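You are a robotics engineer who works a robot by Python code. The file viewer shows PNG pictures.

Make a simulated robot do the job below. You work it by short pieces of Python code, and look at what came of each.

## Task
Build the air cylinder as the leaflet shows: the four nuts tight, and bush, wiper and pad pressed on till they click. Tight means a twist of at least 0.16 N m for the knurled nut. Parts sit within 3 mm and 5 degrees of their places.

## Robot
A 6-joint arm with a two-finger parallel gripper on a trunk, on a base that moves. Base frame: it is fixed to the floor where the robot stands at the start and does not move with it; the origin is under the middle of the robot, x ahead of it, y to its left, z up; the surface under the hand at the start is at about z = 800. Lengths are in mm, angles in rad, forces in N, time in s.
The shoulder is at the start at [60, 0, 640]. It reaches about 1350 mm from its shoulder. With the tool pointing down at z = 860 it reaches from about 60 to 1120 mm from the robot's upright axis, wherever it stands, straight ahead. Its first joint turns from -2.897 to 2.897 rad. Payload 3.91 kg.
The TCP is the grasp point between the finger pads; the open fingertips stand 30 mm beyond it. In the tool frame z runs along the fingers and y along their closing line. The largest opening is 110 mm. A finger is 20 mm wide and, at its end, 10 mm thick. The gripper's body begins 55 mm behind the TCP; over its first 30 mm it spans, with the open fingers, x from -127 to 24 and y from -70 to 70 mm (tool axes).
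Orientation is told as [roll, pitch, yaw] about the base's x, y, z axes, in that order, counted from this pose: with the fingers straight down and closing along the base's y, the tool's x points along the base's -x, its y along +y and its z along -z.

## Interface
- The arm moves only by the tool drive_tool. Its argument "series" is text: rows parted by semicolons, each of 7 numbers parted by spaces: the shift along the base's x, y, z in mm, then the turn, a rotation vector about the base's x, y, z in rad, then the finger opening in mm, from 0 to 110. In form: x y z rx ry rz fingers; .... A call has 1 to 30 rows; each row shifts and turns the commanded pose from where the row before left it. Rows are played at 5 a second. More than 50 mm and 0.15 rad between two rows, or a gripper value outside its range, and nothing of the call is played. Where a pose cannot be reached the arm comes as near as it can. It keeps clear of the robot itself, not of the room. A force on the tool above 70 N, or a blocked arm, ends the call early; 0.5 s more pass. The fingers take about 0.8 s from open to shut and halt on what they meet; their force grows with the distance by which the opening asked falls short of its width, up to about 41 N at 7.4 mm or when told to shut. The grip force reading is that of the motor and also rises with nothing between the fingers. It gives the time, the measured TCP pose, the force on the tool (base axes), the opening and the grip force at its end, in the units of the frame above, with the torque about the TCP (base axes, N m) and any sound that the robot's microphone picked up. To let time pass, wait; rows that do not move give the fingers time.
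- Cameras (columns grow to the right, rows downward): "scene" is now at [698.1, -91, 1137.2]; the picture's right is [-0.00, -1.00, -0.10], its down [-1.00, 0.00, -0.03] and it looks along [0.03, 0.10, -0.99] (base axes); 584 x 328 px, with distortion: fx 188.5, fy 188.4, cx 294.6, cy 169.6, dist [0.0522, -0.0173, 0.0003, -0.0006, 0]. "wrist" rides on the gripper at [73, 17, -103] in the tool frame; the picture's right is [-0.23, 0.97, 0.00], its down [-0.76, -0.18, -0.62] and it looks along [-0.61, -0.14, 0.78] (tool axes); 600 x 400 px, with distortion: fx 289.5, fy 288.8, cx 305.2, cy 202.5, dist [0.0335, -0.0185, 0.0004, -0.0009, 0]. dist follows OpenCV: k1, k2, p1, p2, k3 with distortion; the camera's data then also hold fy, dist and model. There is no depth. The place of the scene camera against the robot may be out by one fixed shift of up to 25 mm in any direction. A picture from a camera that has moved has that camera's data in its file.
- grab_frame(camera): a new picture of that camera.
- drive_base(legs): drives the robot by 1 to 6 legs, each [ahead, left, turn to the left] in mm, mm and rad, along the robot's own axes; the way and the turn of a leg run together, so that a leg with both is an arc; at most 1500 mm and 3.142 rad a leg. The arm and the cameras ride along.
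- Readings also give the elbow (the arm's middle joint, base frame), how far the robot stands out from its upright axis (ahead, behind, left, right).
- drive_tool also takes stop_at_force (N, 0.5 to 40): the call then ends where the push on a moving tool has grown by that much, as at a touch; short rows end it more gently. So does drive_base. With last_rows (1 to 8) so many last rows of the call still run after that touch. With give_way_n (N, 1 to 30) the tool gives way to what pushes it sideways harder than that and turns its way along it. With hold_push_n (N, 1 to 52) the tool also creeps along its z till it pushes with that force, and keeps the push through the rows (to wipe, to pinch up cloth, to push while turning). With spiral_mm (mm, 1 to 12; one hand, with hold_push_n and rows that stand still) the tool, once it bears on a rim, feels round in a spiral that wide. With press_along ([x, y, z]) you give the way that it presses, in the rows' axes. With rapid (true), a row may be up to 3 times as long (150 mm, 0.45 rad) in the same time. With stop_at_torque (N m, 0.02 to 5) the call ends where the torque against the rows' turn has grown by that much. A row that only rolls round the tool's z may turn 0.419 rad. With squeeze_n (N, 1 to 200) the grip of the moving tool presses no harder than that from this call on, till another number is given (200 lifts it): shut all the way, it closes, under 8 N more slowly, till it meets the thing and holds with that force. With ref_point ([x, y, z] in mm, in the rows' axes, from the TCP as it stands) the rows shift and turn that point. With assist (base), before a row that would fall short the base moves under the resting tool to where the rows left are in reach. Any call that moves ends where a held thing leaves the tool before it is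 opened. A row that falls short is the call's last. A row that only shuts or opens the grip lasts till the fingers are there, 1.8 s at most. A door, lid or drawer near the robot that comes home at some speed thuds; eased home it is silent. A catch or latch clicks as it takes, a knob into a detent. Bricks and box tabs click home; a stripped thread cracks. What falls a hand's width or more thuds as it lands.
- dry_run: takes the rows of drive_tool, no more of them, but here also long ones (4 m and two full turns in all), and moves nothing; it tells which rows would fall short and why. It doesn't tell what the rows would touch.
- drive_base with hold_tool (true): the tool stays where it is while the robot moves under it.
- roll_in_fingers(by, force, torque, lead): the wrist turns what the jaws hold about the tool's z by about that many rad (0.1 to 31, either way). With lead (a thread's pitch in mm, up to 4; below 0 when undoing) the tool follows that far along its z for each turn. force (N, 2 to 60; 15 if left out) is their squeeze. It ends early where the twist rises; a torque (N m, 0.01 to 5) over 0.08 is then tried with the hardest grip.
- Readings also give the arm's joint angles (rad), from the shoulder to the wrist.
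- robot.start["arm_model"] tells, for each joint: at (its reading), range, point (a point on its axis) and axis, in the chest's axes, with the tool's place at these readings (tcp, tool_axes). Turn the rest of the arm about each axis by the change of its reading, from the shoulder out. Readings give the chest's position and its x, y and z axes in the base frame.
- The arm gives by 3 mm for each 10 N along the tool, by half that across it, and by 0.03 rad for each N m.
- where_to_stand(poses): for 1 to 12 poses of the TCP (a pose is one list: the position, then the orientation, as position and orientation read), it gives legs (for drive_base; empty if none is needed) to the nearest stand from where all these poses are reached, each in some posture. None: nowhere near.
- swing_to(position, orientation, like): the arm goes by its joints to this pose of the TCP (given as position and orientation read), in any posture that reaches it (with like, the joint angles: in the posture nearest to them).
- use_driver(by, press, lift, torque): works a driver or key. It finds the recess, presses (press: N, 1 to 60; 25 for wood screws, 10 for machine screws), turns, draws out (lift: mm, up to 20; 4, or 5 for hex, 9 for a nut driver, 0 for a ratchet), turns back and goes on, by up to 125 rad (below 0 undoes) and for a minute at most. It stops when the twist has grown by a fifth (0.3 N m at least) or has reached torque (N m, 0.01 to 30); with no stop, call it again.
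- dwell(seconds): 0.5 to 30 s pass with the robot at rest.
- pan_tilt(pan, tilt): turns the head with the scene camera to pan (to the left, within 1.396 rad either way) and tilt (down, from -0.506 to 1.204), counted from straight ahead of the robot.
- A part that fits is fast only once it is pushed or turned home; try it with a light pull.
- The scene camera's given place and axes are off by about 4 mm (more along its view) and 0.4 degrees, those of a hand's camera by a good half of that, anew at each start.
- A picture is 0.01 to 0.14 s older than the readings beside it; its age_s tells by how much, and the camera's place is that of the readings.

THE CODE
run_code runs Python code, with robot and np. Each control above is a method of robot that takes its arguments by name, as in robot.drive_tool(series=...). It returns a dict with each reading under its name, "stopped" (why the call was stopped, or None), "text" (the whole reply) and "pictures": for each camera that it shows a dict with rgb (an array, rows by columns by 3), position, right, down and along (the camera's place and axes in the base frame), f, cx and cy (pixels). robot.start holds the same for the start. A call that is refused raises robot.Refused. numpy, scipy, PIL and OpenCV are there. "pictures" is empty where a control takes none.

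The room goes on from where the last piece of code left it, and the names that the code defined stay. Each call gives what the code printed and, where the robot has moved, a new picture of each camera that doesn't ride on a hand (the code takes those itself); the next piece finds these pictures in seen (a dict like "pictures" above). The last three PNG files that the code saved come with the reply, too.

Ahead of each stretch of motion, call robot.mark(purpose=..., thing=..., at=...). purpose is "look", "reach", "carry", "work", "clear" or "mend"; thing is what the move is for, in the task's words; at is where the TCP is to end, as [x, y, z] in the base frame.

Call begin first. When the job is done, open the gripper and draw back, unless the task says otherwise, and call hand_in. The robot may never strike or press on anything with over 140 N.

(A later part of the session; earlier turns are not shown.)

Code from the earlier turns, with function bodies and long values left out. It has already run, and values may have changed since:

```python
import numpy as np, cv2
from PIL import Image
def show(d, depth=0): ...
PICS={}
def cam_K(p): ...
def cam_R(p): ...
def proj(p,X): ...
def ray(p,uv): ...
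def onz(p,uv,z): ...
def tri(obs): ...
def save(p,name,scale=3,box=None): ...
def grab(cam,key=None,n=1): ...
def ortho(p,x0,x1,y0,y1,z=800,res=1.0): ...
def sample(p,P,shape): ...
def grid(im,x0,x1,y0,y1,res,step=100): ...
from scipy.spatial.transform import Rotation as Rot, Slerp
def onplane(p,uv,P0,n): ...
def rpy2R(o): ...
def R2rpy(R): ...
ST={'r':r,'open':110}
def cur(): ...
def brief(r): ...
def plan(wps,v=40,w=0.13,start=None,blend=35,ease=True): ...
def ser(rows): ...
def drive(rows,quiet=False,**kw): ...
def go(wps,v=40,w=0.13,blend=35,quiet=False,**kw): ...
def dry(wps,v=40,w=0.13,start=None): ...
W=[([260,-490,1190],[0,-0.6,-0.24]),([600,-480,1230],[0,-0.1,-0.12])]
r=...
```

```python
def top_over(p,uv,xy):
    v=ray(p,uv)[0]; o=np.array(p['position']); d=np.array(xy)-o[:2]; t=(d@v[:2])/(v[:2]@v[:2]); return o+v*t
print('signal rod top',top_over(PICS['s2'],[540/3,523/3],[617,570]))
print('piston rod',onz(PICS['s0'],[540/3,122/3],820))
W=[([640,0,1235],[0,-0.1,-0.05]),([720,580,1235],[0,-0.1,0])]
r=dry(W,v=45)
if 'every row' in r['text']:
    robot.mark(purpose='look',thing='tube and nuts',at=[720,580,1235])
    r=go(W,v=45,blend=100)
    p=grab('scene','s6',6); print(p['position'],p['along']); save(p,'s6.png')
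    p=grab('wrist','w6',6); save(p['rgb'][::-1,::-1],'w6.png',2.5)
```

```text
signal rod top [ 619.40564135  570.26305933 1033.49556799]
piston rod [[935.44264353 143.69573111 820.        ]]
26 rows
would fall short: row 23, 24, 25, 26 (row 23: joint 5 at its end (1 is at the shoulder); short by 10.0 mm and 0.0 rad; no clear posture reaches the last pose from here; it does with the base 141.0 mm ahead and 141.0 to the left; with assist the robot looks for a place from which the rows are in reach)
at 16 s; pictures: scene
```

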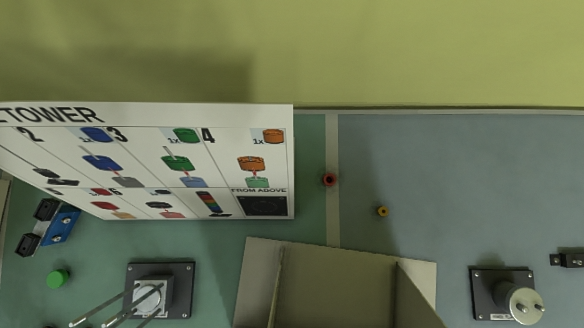

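```python
W=[([620,0,1220],[0,-0.15,-0.05]),([680,590,1200],[0,-0.25,0.1])]
r=dry(W,v=45)
if 'every row' in r['text']:
    robot.mark(purpose='look',thing='tube and nuts',at=[680,590,1200])
    r=go(W,v=45,blend=100)
    p=grab('scene','s6',6); print(p['position'],p['along']); save(p,'s6.png')
    p=grab('wrist','w6',6); save(p['rgb'][::-1,::-1],'w6.png',2.5)
```

```text
26 rows
every row is in reach
t 22.6 pos [680.3, 592.3, 1200.0] ori [0.0, -0.241, 0.095] F [0.0, -0.6, -0.2] M [0.02, 0.02, -0.01] w 109.9 g 0.1 stop None
    joint angles: [-0.801, 0.525, 0.0, 0.607, -0.161, 1.813, 0.653]
    joints allow a turn about the tool's z of: [2.094, -3.316]
[ 783.7  602.5 1239.7] [ 0.2381  0.0255 -0.9709]
at 23 s; pictures: scene, s6.png, w6.png
```

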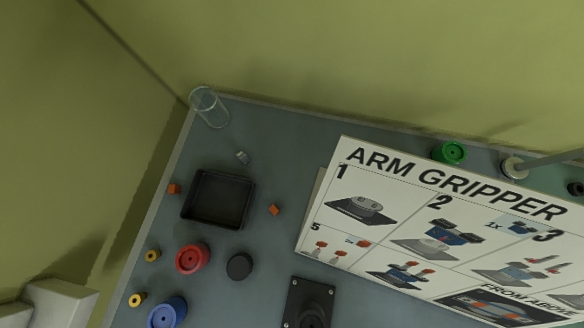

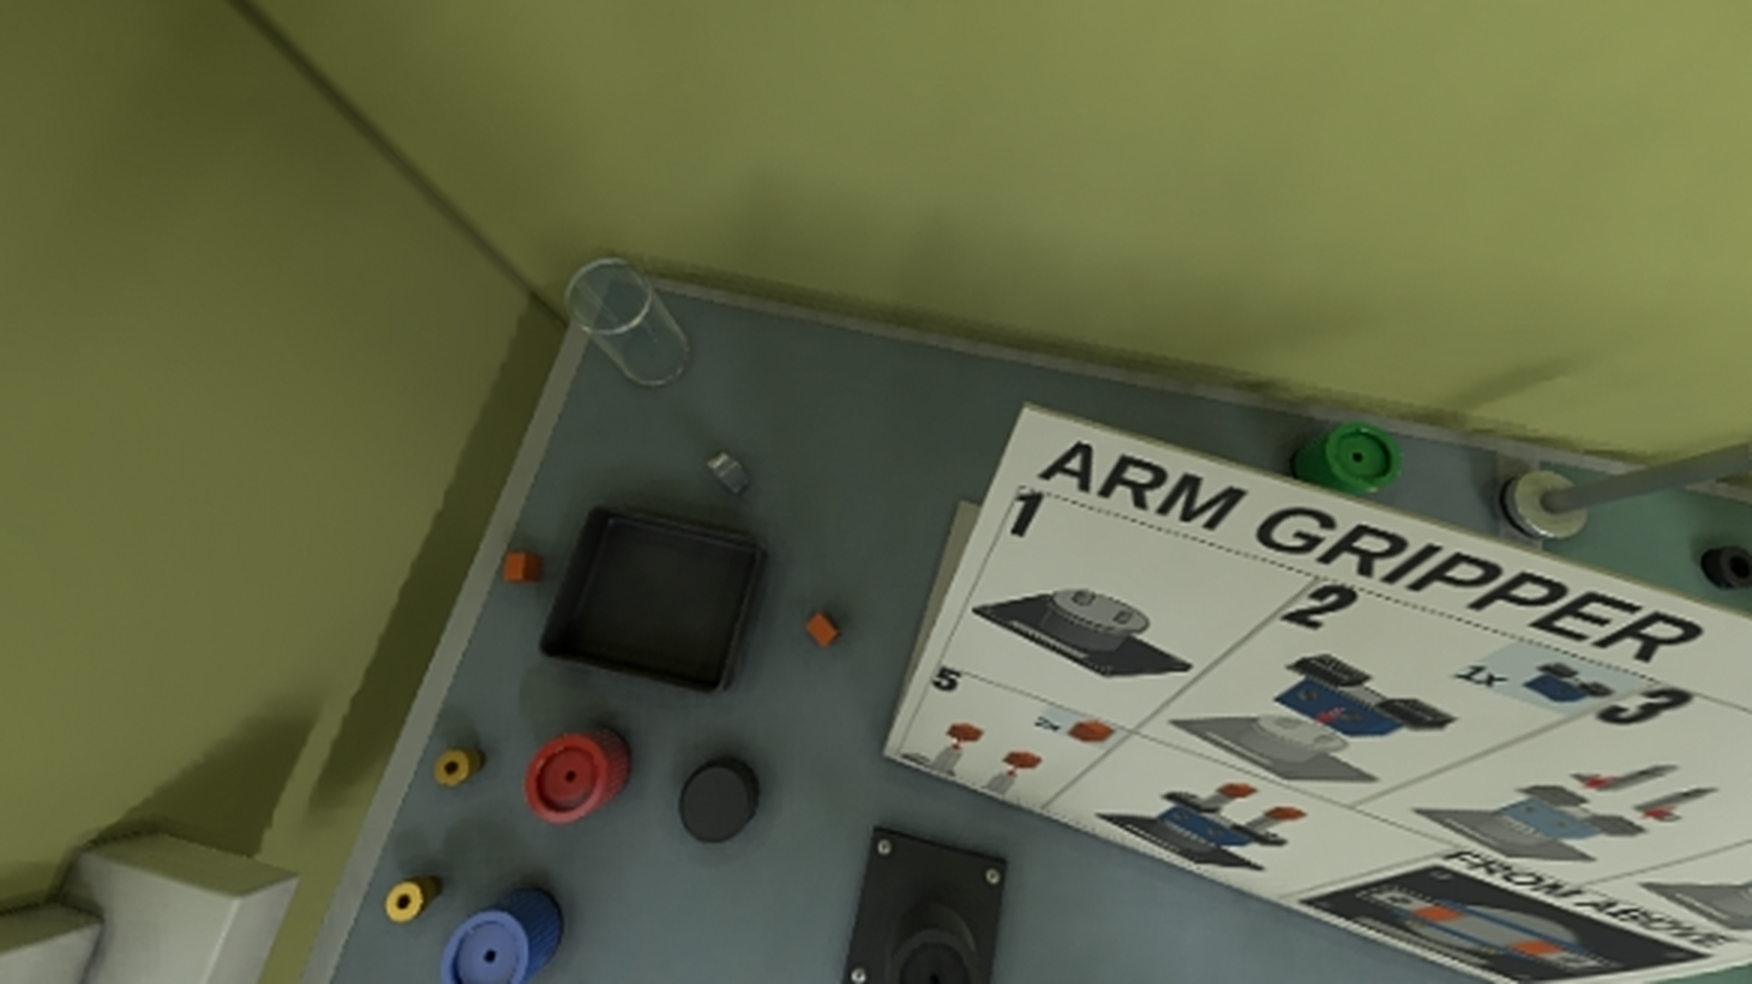

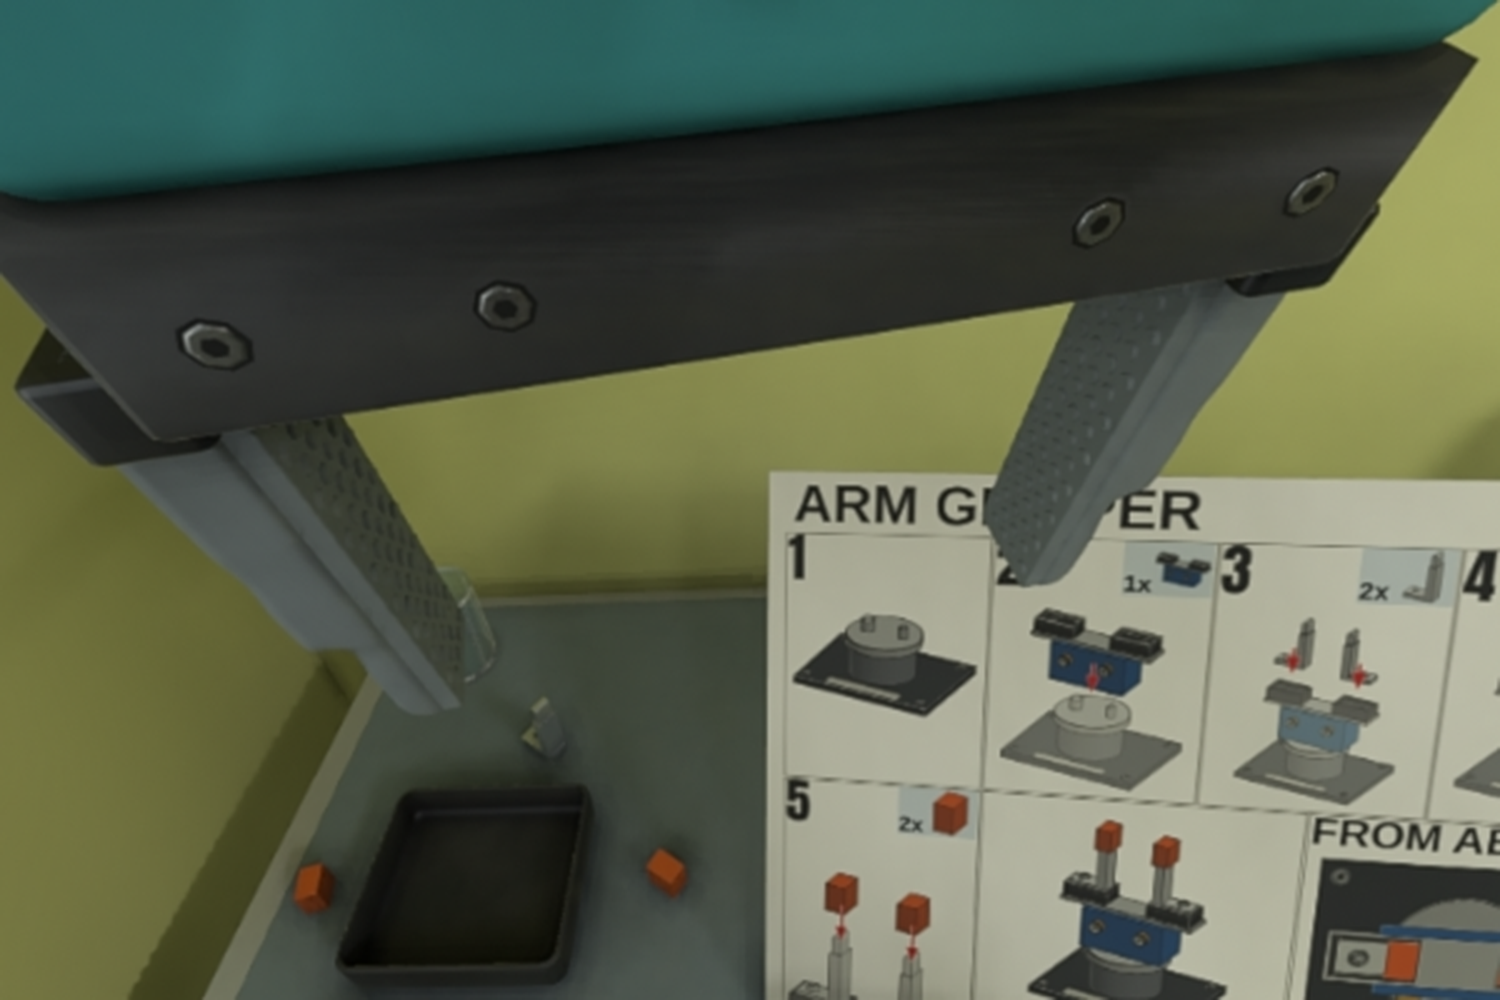

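```python
robot.mark(purpose='look',thing='floor space for the base',at=[680,590,1200])
r=robot.pan_tilt(pan=0.0,tilt=0.45); ST['r']=r; brief(r); print(r['head pan, tilt'])
p=grab('scene','s7',6); print(p['position'],p['along']); save(p,'s7.png')
B=(350,1150,0,1150)
Image.fromarray(np.vstack([grid(ortho(PICS[k],*B,res=1.0),*B,1.0) for k in ['s6','s7']])).save('a.png')
```

```text
t 23.9 pos [682.4, 592.1, 1199.5] ori [0.0, -0.241, 0.095] F [0.0, -0.7, 0.6] M [-0.01, 0.0, 0.01] w 109.9 g 0.0 stop None
    joint angles: [-0.799, 0.525, 0.0, 0.607, -0.161, 1.813, 0.653]
[0.002, 0.452]
[ 733.   597.2 1227.6] [-0.2067 -0.0167 -0.9783]
at 24 s; pictures: scene, s7.png, a.png
```

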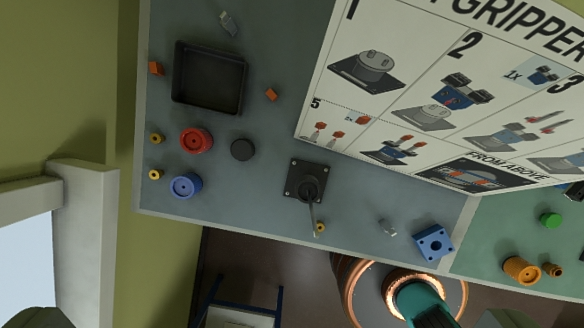

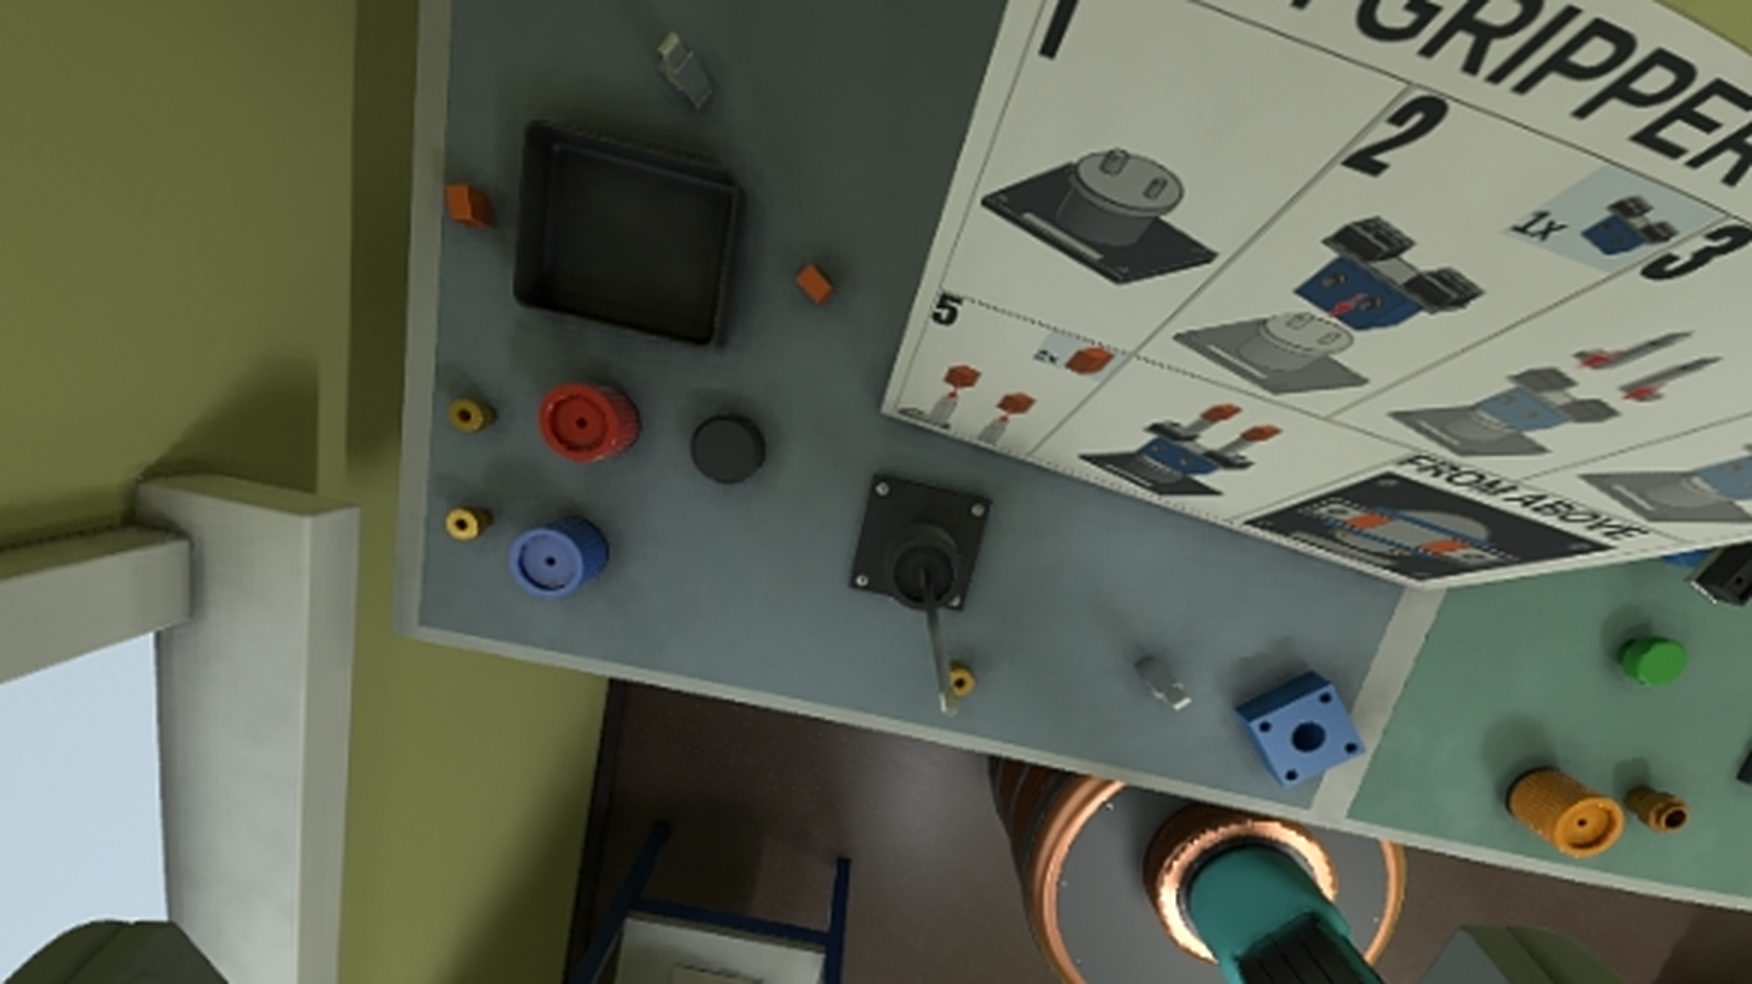

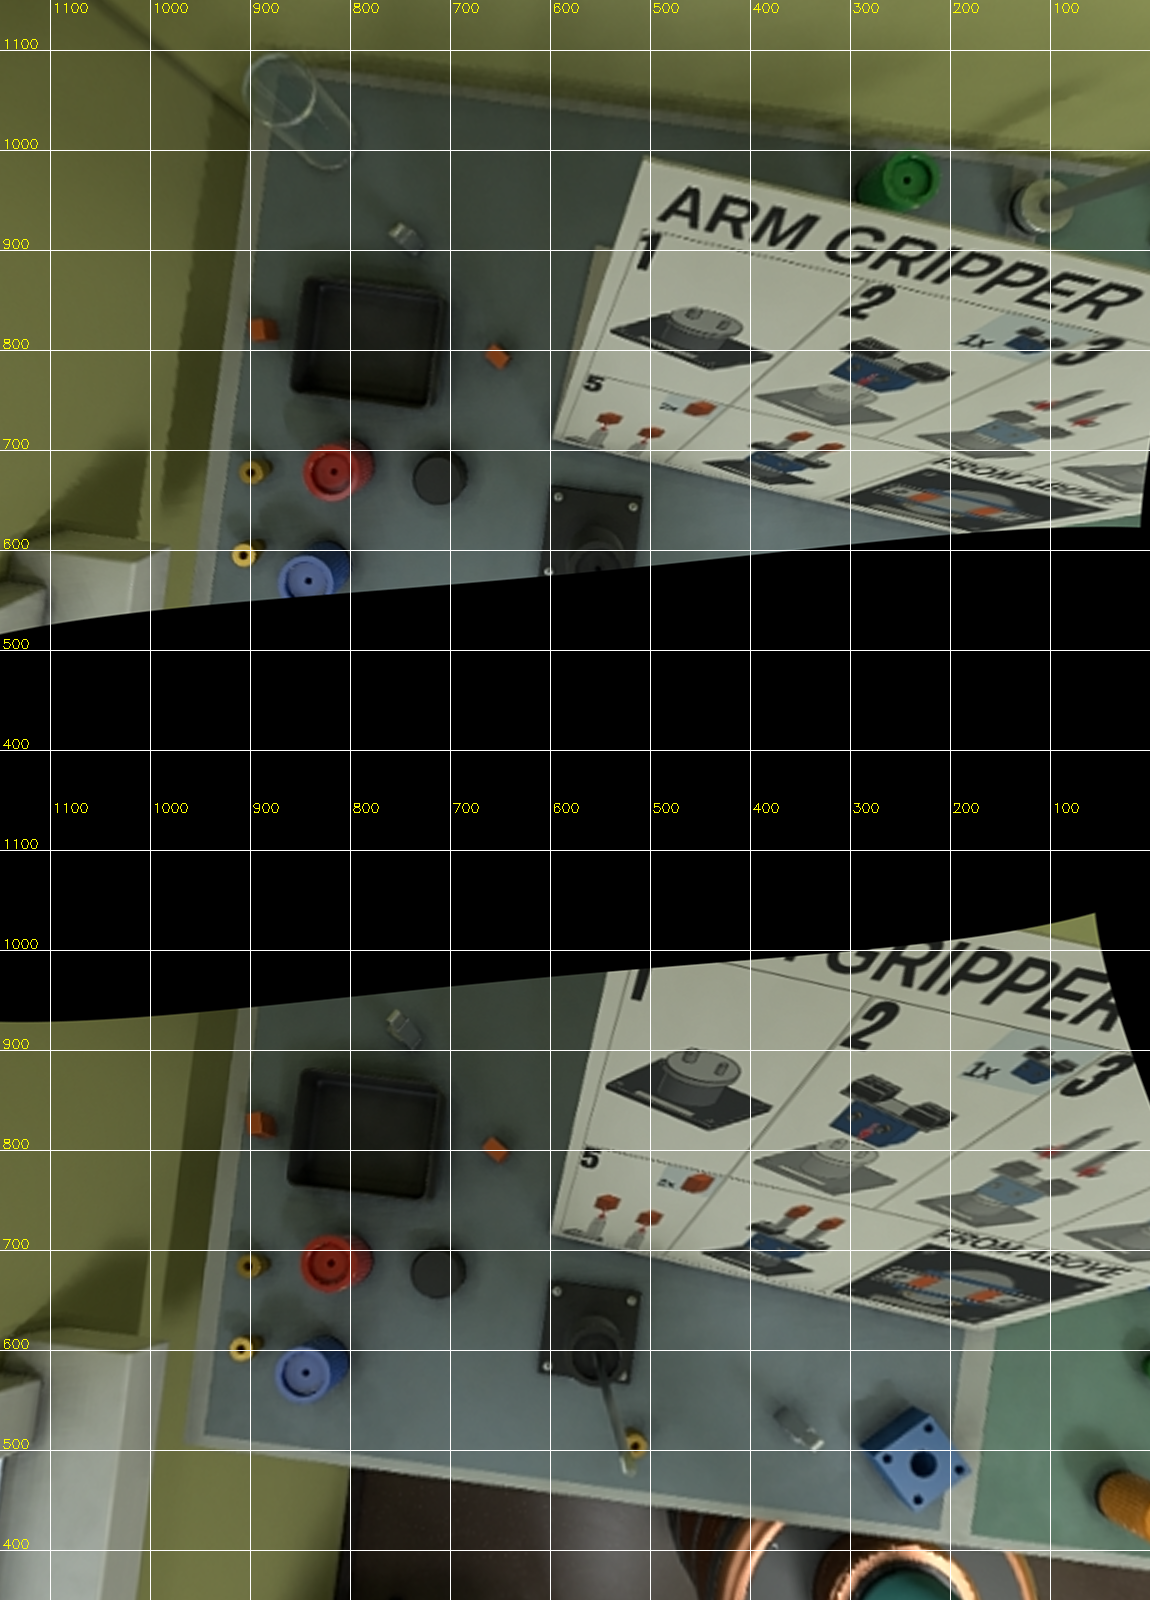

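```python
print('stands out',ST['r']['stands out'])
print('rack feet',onz(PICS['s7'],[[660/3,828/3],[843/3,860/3]],0), onz(PICS['s1'],[[447/3,615/3],[625/3,630/3],[655/3,872/3]],0))
print('left wall foot',onz(PICS['s7'],[[612/3,690/3],[575/3,960/3]],0), onz(PICS['s1'],[[345/3,530/3],[398/3,650/3]],0))
print('rod top',tri([(PICS['s7'],[946/3,708/3]),(PICS['s2'],[540/3,523/3])]))
print('left leaflet TL',tri([(PICS['s6'],[1027/3,404/3]),(PICS['s2'],[468/3,230/3]),(PICS['w6'],[599.5-769/2.5,399.5-471/2.5])]))
print('back edge',onz(PICS['s6'],[[700/3,283/3],[1000/3,343/3],[1650/3,468/3]],800), onz(PICS['s5'],[[900/3,329/3],[1500/3,327/3]],800))
AM=robot.start['arm_model']; JI=[0,1,3,4,5,6]
def fk(q,base=(0.4,-2.1,0.0)):
    T=np.eye(4); pts=[]
    for i in range(7):
        pts.append(T[:3,:3]@np.array(AM['point'][i])+T[:3,3])
        a=np.array(AM['axis'][i],float)
        if np.linalg.norm(a)<0.5: continue
        R=Rot.from_rotvec(a/np.linalg.norm(a)*(q[i]-AM['at'][i])).as_matrix(); M=np.eye(4); M[:3,:3]=R; M[:3,3]=np.array(AM['point'][i])-R@np.array(AM['point'][i]); T=T@M
    tcp=T[:3,:3]@np.array(AM['tcp'])+T[:3,3]; Rt=T[:3,:3]@np.array(AM['tool_axes']).T
    Rb=Rot.from_euler('z',base[2]).as_matrix(); ob=np.array([base[0],base[1],0])+Rb@np.array([61.5,2.5,639.5])
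    return Rb@tcp+ob, Rb@Rt, np.array([Rb@p+ob for p in pts])
from scipy.optimize import least_squares
def ik(pos,R,q0,base):
    if np.shape(R)!=(3,3): R=rpy2R(R)
    lo=np.array([AM['range'][i][0] for i in JI]); hi=np.array([AM['range'][i][1] for i in JI])
    def full(x): q=np.zeros(7); q[JI]=x; return q
    def f(x):
        p,Q,_=fk(full(x),base); return np.r_[p-pos,300*Rot.from_matrix(Q@R.T).as_rotvec()]
    s=least_squares(f,np.clip(np.array(q0)[JI],lo+1e-4,hi-1e-4),bounds=(lo,hi)); return full(s.x),np.linalg.norm(s.fun)
q=ST['r']['joint angles']; p,R,pts=fk(q); print(p,R2rpy(R),pts.round(0),ST['r']['elbow'])
save(PICS['s6'],'a.png',10,(160,60,290,150))
```

```text
stands out [771.0, 305.0, 663.0, 305.0]
rack feet [[-379.50019628 1049.39264962    0.        ]
 [-431.62116926  593.05043342    0.        ]] [[ -384.74099144  1049.17645816     0.        ]
 [ -438.23974329   605.22728194     0.        ]
 [-1637.98761665   762.4750014      0.        ]]
left wall foot [[ -19.03453735 1169.4801231     0.        ]
 [-782.5969221  1254.52812878    0.        ]] [[-120.76117703 1180.92686575    0.        ]
 [-509.07174454 1226.00488025    0.        ]]
rod top (array([ 619.63205175,  563.70836515, 1035.30639371]), [0.57, 0.57])
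left leaflet TL (array([ 862.27931318,  562.87850055, 1072.2903231 ]), [2.12, 3.13, 3.4])
back edge [[1079.75121297  793.6917771   800.        ]
 [1046.64124132  528.60315146  800.        ]
 [ 980.44202212   19.7660532   800.        ]] [[  902.79334672  -532.65166253   800.        ]
 [  843.05456718 -1017.27362048   800.        ]]
[ 675.80227522  588.91575043 1206.95053737] [ 0.00478507 -0.25053466  0.09134018] [[6.100e+01 0.000e+00 4.900e+02]
 [6.000e+01 1.000e+00 6.400e+02]
 [1.220e+02 6.400e+01 7.940e+02]
 [2.940e+02 2.420e+02 1.131e+03]
 [3.910e+02 3.420e+02 1.247e+03]
 [6.250e+02 5.830e+02 1.406e+03]
 [6.420e+02 5.850e+02 1.338e+03]] [296.4, 242.5, 1131.4]
at 24 s; pictures: a.png
```

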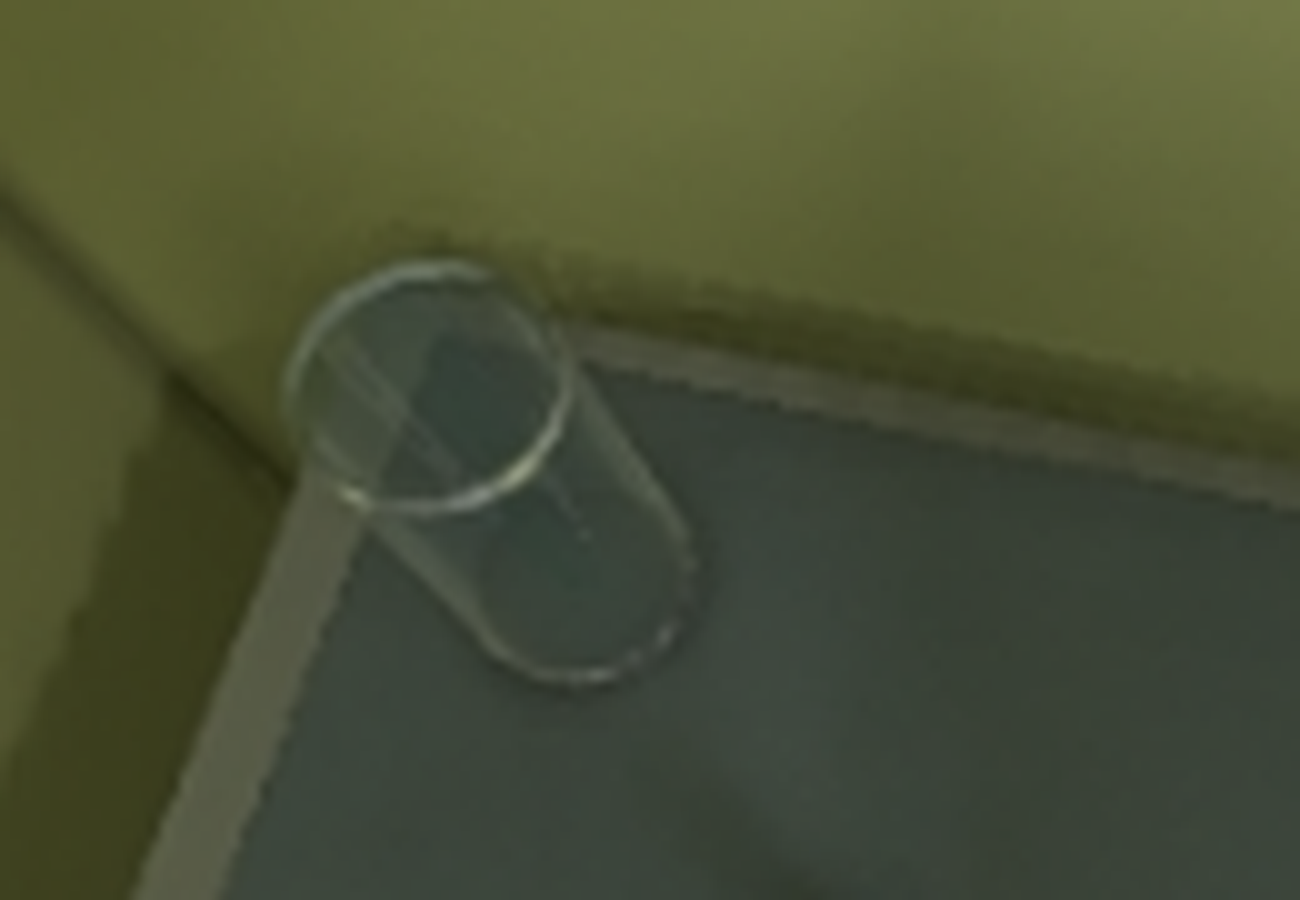

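```python
def vline(obs):
    A=[];b=[]
    for p,uv in obs:
        for v in ray(p,uv):
            n=np.array([-v[1],v[0]]); n/=np.linalg.norm(n); A.append(n); b.append(n@np.array(p['position'])[:2])
    A=np.array(A);b=np.array(b); x=np.linalg.lstsq(A,b,rcond=None)[0]; return x,(A@x-b).round(1)
print('corner',vline([(PICS['s6'],[[232/3,0],[400/3,168/3],[160+270/10,60+480/10]]),(PICS['s2'],[[5/3,17/3],[300/3,98/3],[560/3,172/3]])]))
def up(box,s,pts): return np.array(pts,float)/s+np.array(box[:2])-0.5
def fitcirc(P):
    A=np.c_[2*P[:,:2],np.ones(len(P))]; s=np.linalg.lstsq(A,(P[:,:2]**2).sum(1),rcond=None)[0]; r=np.sqrt(s[2]+s[0]**2+s[1]**2); return s[:2],r
top=up((160,60),10,[[440,270],[290,385],[345,497],[430,508],[520,470],[565,375],[345,295],[525,295]])
bot=up((160,60),10,[[580,678],[665,635],[692,570],[510,655]])
print(fitcirc(onz(PICS['s6'],bot,800)))
for z in (870,880,890): print(z,fitcirc(onz(PICS['s6'],top,z)))
# obstacles as point clouds
def leaflet(BLp,BRp):
    BLp=np.r_[BLp,800.];BRp=np.r_[BRp,800.]; e=(BRp-BLp)/np.linalg.norm(BRp-BLp); n=np.cross([0,0,1],e)
    upv=n*156+np.array([0,0,272.]); return np.array([BLp+(BRp-BLp)*a+upv*b for a in np.linspace(0,1,44) for b in np.linspace(0,1,32)])
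OBS={'left':leaflet([712,600],[617,190]),'signal':leaflet([694,-69],[641,-495]),'air':leaflet([423,-338],[323,-753]),
     'srod':np.array([[619,563,z] for z in range(800,1040,10)]),
     'edge':np.array([[390+0.125*y,y,z] for y in range(-1300,960,15) for z in (760,800)])}
def segd(P,a,b):
    t=np.clip((P-a)@(b-a)/((b-a)@(b-a)),0,1); return np.linalg.norm(P-(a+t[:,None]*(b-a)),axis=1).min()
def armclear(q,base):
    p,R,pts=fk(q,base); out={}
    for k,P in OBS.items(): out[k]=int(min(segd(P,pts[1],pts[2]),segd(P,pts[2],pts[3]),segd(P,pts[3],pts[4]),segd(P,pts[4],pts[5]),segd(P,pts[5],pts[6])))
    return out
for base in [(100,300,-0.12),(120,450,-0.12),(140,600,-0.12),(60,450,-0.12)]:
    q,e=ik(np.array([1008,820,895.]),[0,0,-1.69],[-0.5,0.6,0,1,0,1.5,-1],base); print(base,q.round(2),round(e,1),armclear(q,base),fk(q,base)[2][3].round(0))
```

```text
corner (array([1108.56724863, 1005.37006336]), array([-0.5, -0.7,  1.2,  1.3, -4.3,  3.1]))
(array([1009.8727689 ,  821.69451109]), np.float64(27.03410376361998))
870 (array([1015.87226787,  828.88413094]), np.float64(29.821783913109236))
880 (array([1009.59224981,  822.76067596]), np.float64(29.01513571420865))
890 (array([1003.31223174,  816.63722097]), np.float64(28.20848751530823))
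(100, 300, -0.12) [-0.67  0.79  0.    0.73  0.    1.62  2.24] 0.0 {'left': 136, 'signal': 593, 'air': 703, 'srod': 23, 'edge': 94} [ 545.  534. 1025.]
(120, 450, -0.12) [-0.54  0.57  0.    1.11  0.    1.46  2.11] 0.0 {'left': 181, 'signal': 690, 'air': 832, 'srod': 121, 'edge': 143} [ 508.  594. 1113.]
(140, 600, -0.12) [-0.39  0.44  0.    1.32  0.    1.38  1.96] 0.0 {'left': 217, 'signal': 796, 'air': 964, 'srod': 196, 'edge': 169} [ 482.  674. 1158.]
(60, 450, -0.12) [-0.52  0.7   0.    0.89  0.    1.55  2.09] 0.0 {'left': 180, 'signal': 709, 'air': 848, 'srod': 102, 'edge': 150} [ 503.  607. 1065.]
at 24 s; pictures: none, as the robot has not moved
```

```python
def base_now():
    return np.array(ST['r']['robot x, y, heading'],float)
def leg_to(tx,ty,th):
    x,y,h=base_now(); d=Rot.from_euler('z',-h).as_matrix()[:2,:2]@np.array([tx-x,ty-y]); t=th-h
    V=np.eye(2) if abs(t)<1e-6 else np.array([[np.sin(t),-(1-np.cos(t))],[1-np.cos(t),np.sin(t)]])/t
    a=np.linalg.solve(V,d); return [float(a[0]),float(a[1]),float(t)]
robot.mark(purpose='reach',thing='tube',at=[682,592,1200])
L=leg_to(120,540,-0.125); print(L)
r=robot.drive_base(legs=[L],hold_tool=True); ST['r']=r; print(r['text'])
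p=grab('scene','s8',4); save(p,'s8.png')
p=grab('wrist','w8',4)
```

```text
[85.28765000882069, 548.9059732179718, -0.124]
t: 35.8
position: [680.8, 610.6, 1200.0]
orientation: [-0.001, -0.246, 0.101]
force: [0.9, -0.1, -0.4]
moment: [-0.01, 0.01, -0.01]
gripper_width: 109.9
grasp_force: 0.0
joint angles: [-0.241, -0.194, 0.0, 1.534, -0.009, 1.553, 0.021]
elbow: [108.5, 545.2, 1231.7]
robot x, y, heading: [116.0, 556.1, -0.117]
stands out: [643.0, 305.0, 305.0, 305.0]
chest position: [178.5, 551.6, 639.3]
chest axes: [[0.993, -0.1181, -0.002], [0.1181, 0.993, -0.0003], [0.002, 0.0, 1.0]]
head pan, tilt: [0.002, 0.452]
at 36 s; pictures: scene, s8.png
```

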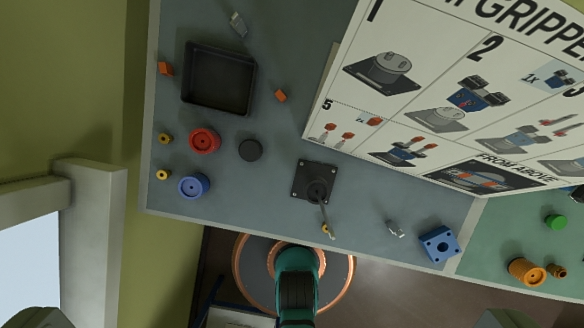

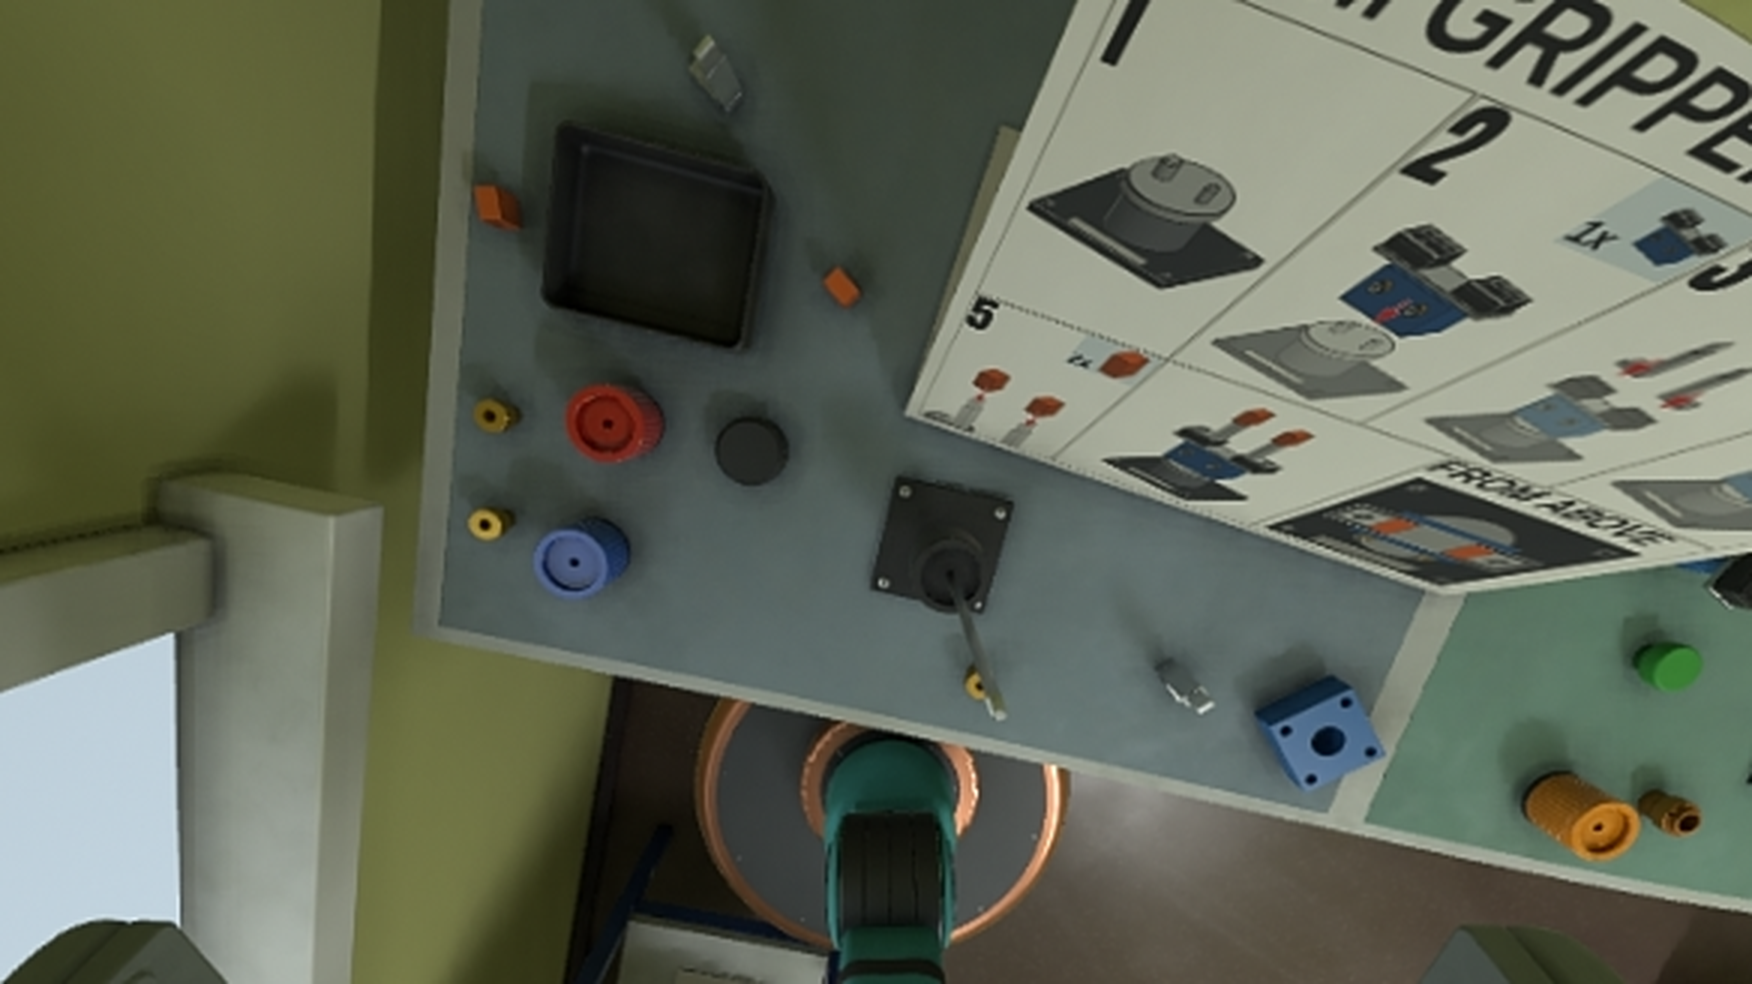

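```python
print(onz(PICS['s7'],[581/3-.33,423/3-.33],845),onz(PICS['s8'],[607/3-.33,424/3-.33],845))
from scipy.spatial import cKDTree
def boxpts(x,y,z,s=10):
    g=[np.linspace(a,b,max(2,int(abs(b-a)/s)+1)) for a,b in (x,y,z)]
    P=np.array(np.meshgrid(*g,indexing='ij')).reshape(3,-1).T
    m=np.zeros(len(P),bool)
    for k,(a,b) in enumerate((x,y,z)): m|=np.isclose(P[:,k],a)|np.isclose(P[:,k],b)
    return P[m]
def handpts(o):
    return {'fing':np.vstack([boxpts((-10,10),(o/2,o/2+12),(-55,30),6),boxpts((-10,10),(-o/2-12,-o/2),(-55,30),6)]),
      'palm':boxpts((-24,24),(-70,70),(-100,-55)),'head':boxpts((-130,-24),(-65,65),(-165,-55)),
      'cam':boxpts((40,95),(-10,45),(-135,-88)),'wrist':boxpts((-45,45),(-45,45),(-250,-100))}
NW=np.array([np.cos(0.125),-np.sin(0.125),0]); NL=np.array([np.sin(0.125),np.cos(0.125),0])
WALLB=973.; WALLL=1135.
def check(poses,opens=None,arm=True,q0=None,base=None):
    base=base_now() if base is None else base; q=np.array(ST['r']['joint angles'] if q0 is None else q0,float)
    trees={k:cKDTree(P) for k,P in OBS.items() if k!='edge'}; best={}
    def upd(k,d,i):
        if k not in best or d<best[k][0]: best[k]=(int(d),i)
    emax=0
    for i,(p,R) in enumerate(poses):
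        for hk,H in handpts(ST['open'] if opens is None else opens[i]).items():
            Wp=H@R.T+p
            for k,t in trees.items(): upd(hk+'-'+k,t.query(Wp)[0].min(),i)
            upd(hk+'-backwall',WALLB-(Wp@NW).max(),i); upd(hk+'-leftwall',WALLL-(Wp@NL).max(),i)
        if arm:
            q,e=ik(p,R,q,base); emax=max(emax,e)
            for k,d in armclear(q,base).items(): upd('ARM-'+k,d-50,i)
    print('close:',{k:v for k,v in best.items() if v[0]<60},'ik err',round(emax,1),'q end',q.round(2))
def chk(wps,v=40,w=0.13,blend=35,start=None,**kw):
    rows,poses=plan(wps,v,w,blend=blend,start=start); print(len(rows),'rows'); check(poses,[r[6] for r in rows],**kw); return rows
TUBE=np.array([1009.7,822.0])
W=[([830,780,1130],[0,0,1.75],90),([985,822,985],[0,0,2.32],80)]
rows=chk(W,w=0.14,blend=80); print(robot.dry_run(series=ser(rows))['text'])
```

```text
[[691.64696644 796.11591963 845.        ]] [[691.82359636 796.29278275 845.        ]]
20 rows
close: {'fing-backwall': (57, 19), 'palm-backwall': (34, 19), 'cam-backwall': (18, 19), 'wrist-backwall': (34, 19)} ik err 0.0 q end [-0.44  0.46  0.    1.12  0.    1.56 -2.  ]
every row is in reach
at 36 s; pictures: scene
```

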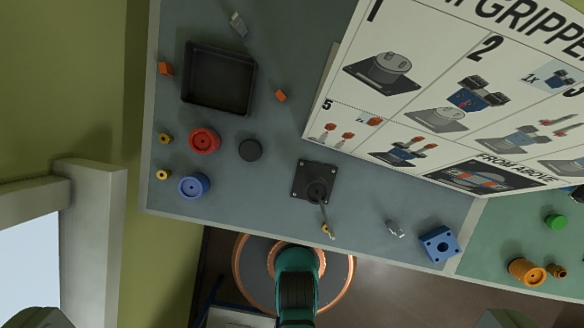

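```python
robot.mark(purpose='reach',thing='tube',at=[975,825,985])
W=[([830,780,1130],[0,0,1.75],90),([975,825,985],[0,0,2.25],80)]
r=go(W,w=0.14,blend=80); print(r['stands out'],r['robot x, y, heading'])
x,y,h=base_now(); print('tcp ahead',(np.array(r['position'][:2])-[x,y])@[np.cos(h),np.sin(h)])
p=grab('scene','s9',6); save(p,'s9.png')
p=grab('wrist','w9',6); save(p,'w9.png',2.5)
```

```text
t 40.6 pos [974.0, 827.0, 984.6] ori [-0.003, -0.004, 2.253] F [-0.1, 0.1, 0.5] M [-0.03, 0.0, 0.01] w 79.7 g 0.0 stop None
    joint angles: [-0.452, 0.429, 0.0, 1.161, 0.003, 1.545, -1.92]
    joints allow a turn about the tool's z of: [4.887, -1.047]
[881.0, 305.0, 470.0, 305.0] [116.0, 556.0, -0.117]
tcp ahead 820.4994051145519
at 41 s; pictures: scene, s9.png, w9.png
```

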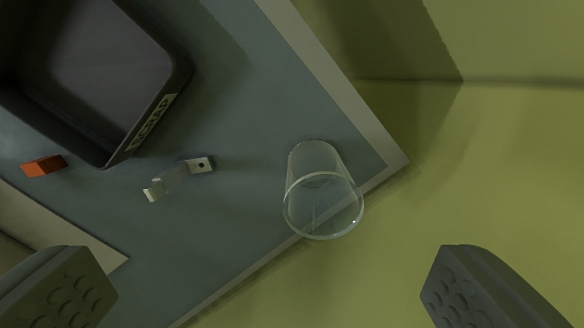

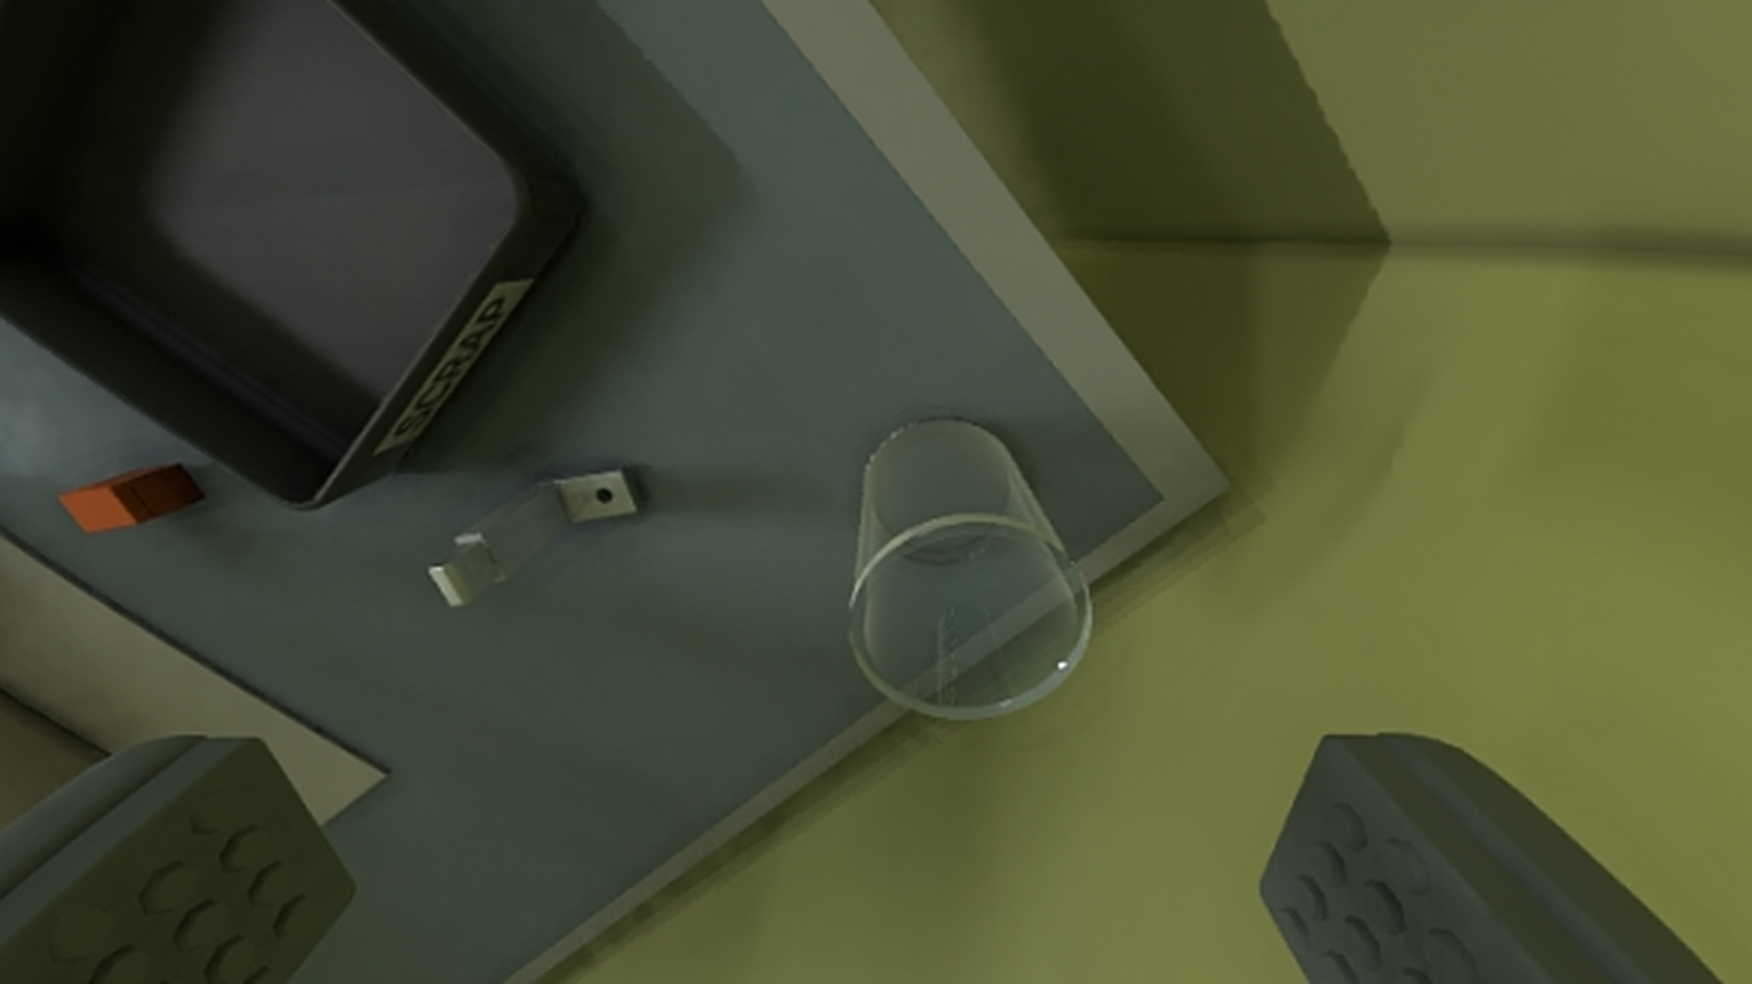

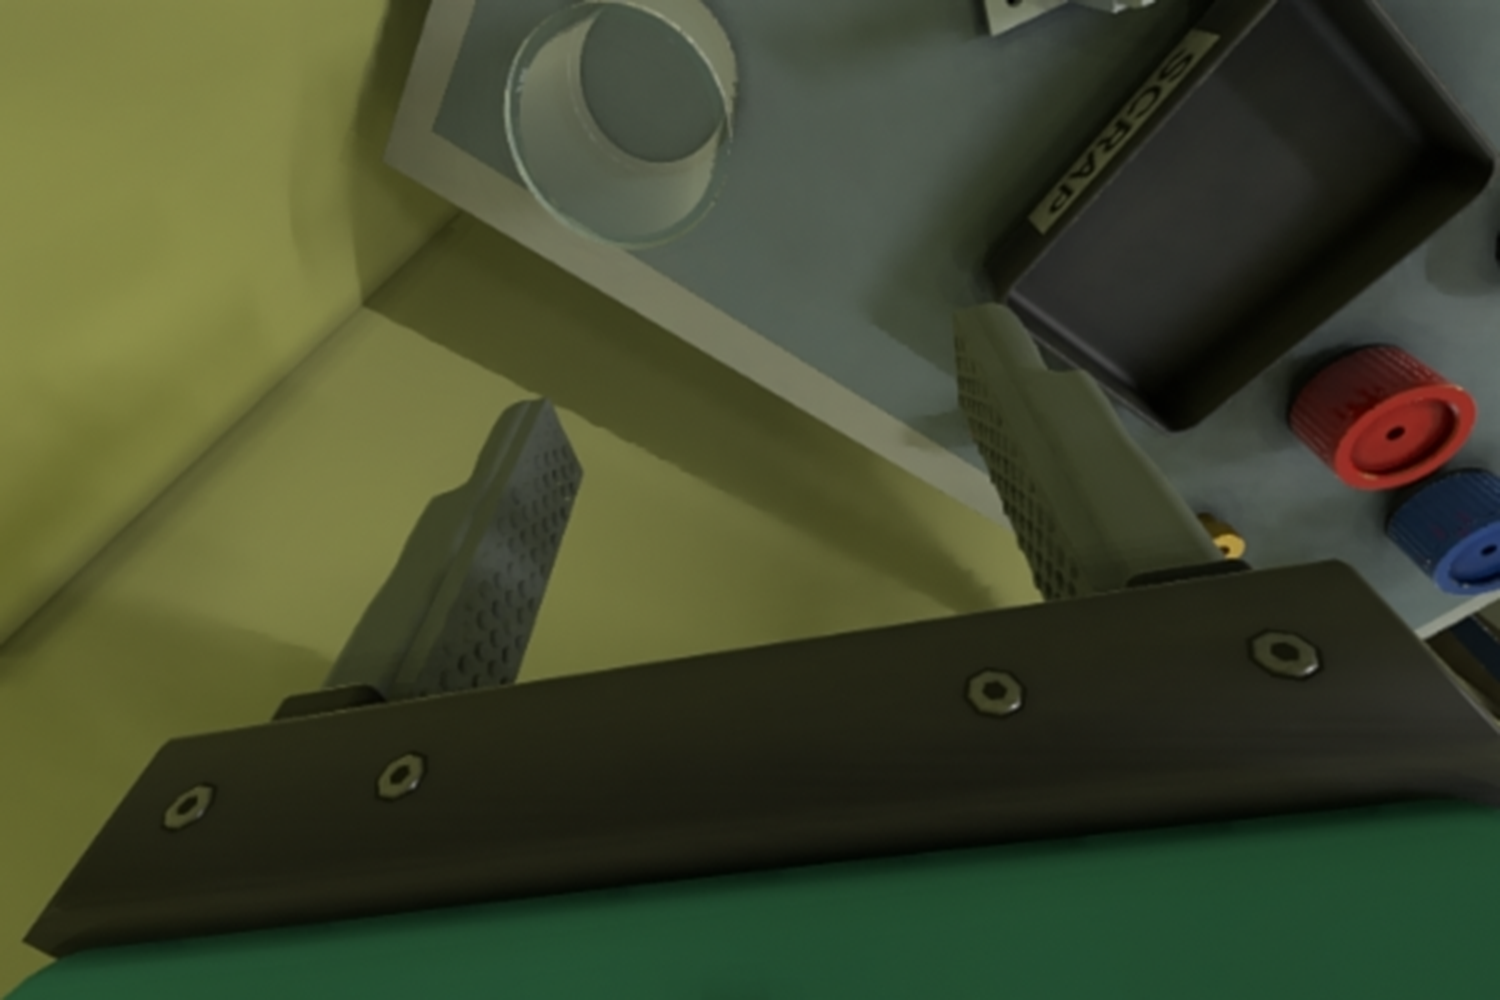

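```python
def pose_of(r): return np.array(r['position'],float), rpy2R(r['orientation'])
def u3(pts,s=3): return (np.array(pts,float)+0.5)/s-0.5
P9,R9=pose_of(ST['r'])
for k,s in (('s9',3),('w9',2.5)):
    p=PICS[k]; print(k,'cam in tool',R9.T@(np.array(p['position'])-P9), (cam_R(p)@R9).round(4).tolist())
    F=np.array([[x,y,30] for y in (-39.85,39.85) for x in (-10,10)]); print(((proj(p,F@R9.T+P9)+.5)*s-.5).round(0))
for z in (876,880,884):
    print(z,fitcirc(onz(PICS['s9'],u3([[850,612],[1092,605],[975,514],[975,719],[880,548],[1060,686]]),z)),fitcirc(onz(PICS['w9'],u3([[504,100],[620,247],[735,110],[600,0],[540,205],[700,218]],2.5),z)))
save(PICS['s9'],'a.png',12,(270,125,380,250)); save(PICS['w9'],'b.png',12,(190,0,310,110))
```

```text
s9 cam in tool [-56.87715908  -0.20372775 -15.07206919] [[-0.0001, -1.0, 0.0014], [0.8995, -0.0007, -0.4369], [0.4369, 0.0012, 0.8995]]
[[1261.  723.]
 [1215.  847.]
 [ 505.  723.]
 [ 551.  846.]]
w9 cam in tool [  73.02979087   15.54419006 -103.14003976] [[-0.2279, 0.9737, -0.0012], [-0.7617, -0.1791, -0.6227], [-0.6065, -0.141, 0.7825]]
[[607. 464.]
 [572. 387.]
 [967. 392.]
 [962. 302.]]
876 (array([1015.61512488,  812.47244095]), np.float64(33.295191370092176)) (array([1022.89043647,  815.93606385]), np.float64(29.734130289046572))
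880 (array([1013.11907565,  814.36840734]), np.float64(32.220286079700834)) (array([1022.60868743,  814.87767097]), np.float64(29.171516660076104))
884 (array([1010.62302642,  816.26437374]), np.float64(31.145380789310085)) (array([1022.3269384 ,  813.81927808]), np.float64(28.60890303118087))
at 41 s; pictures: a.png, b.png
```

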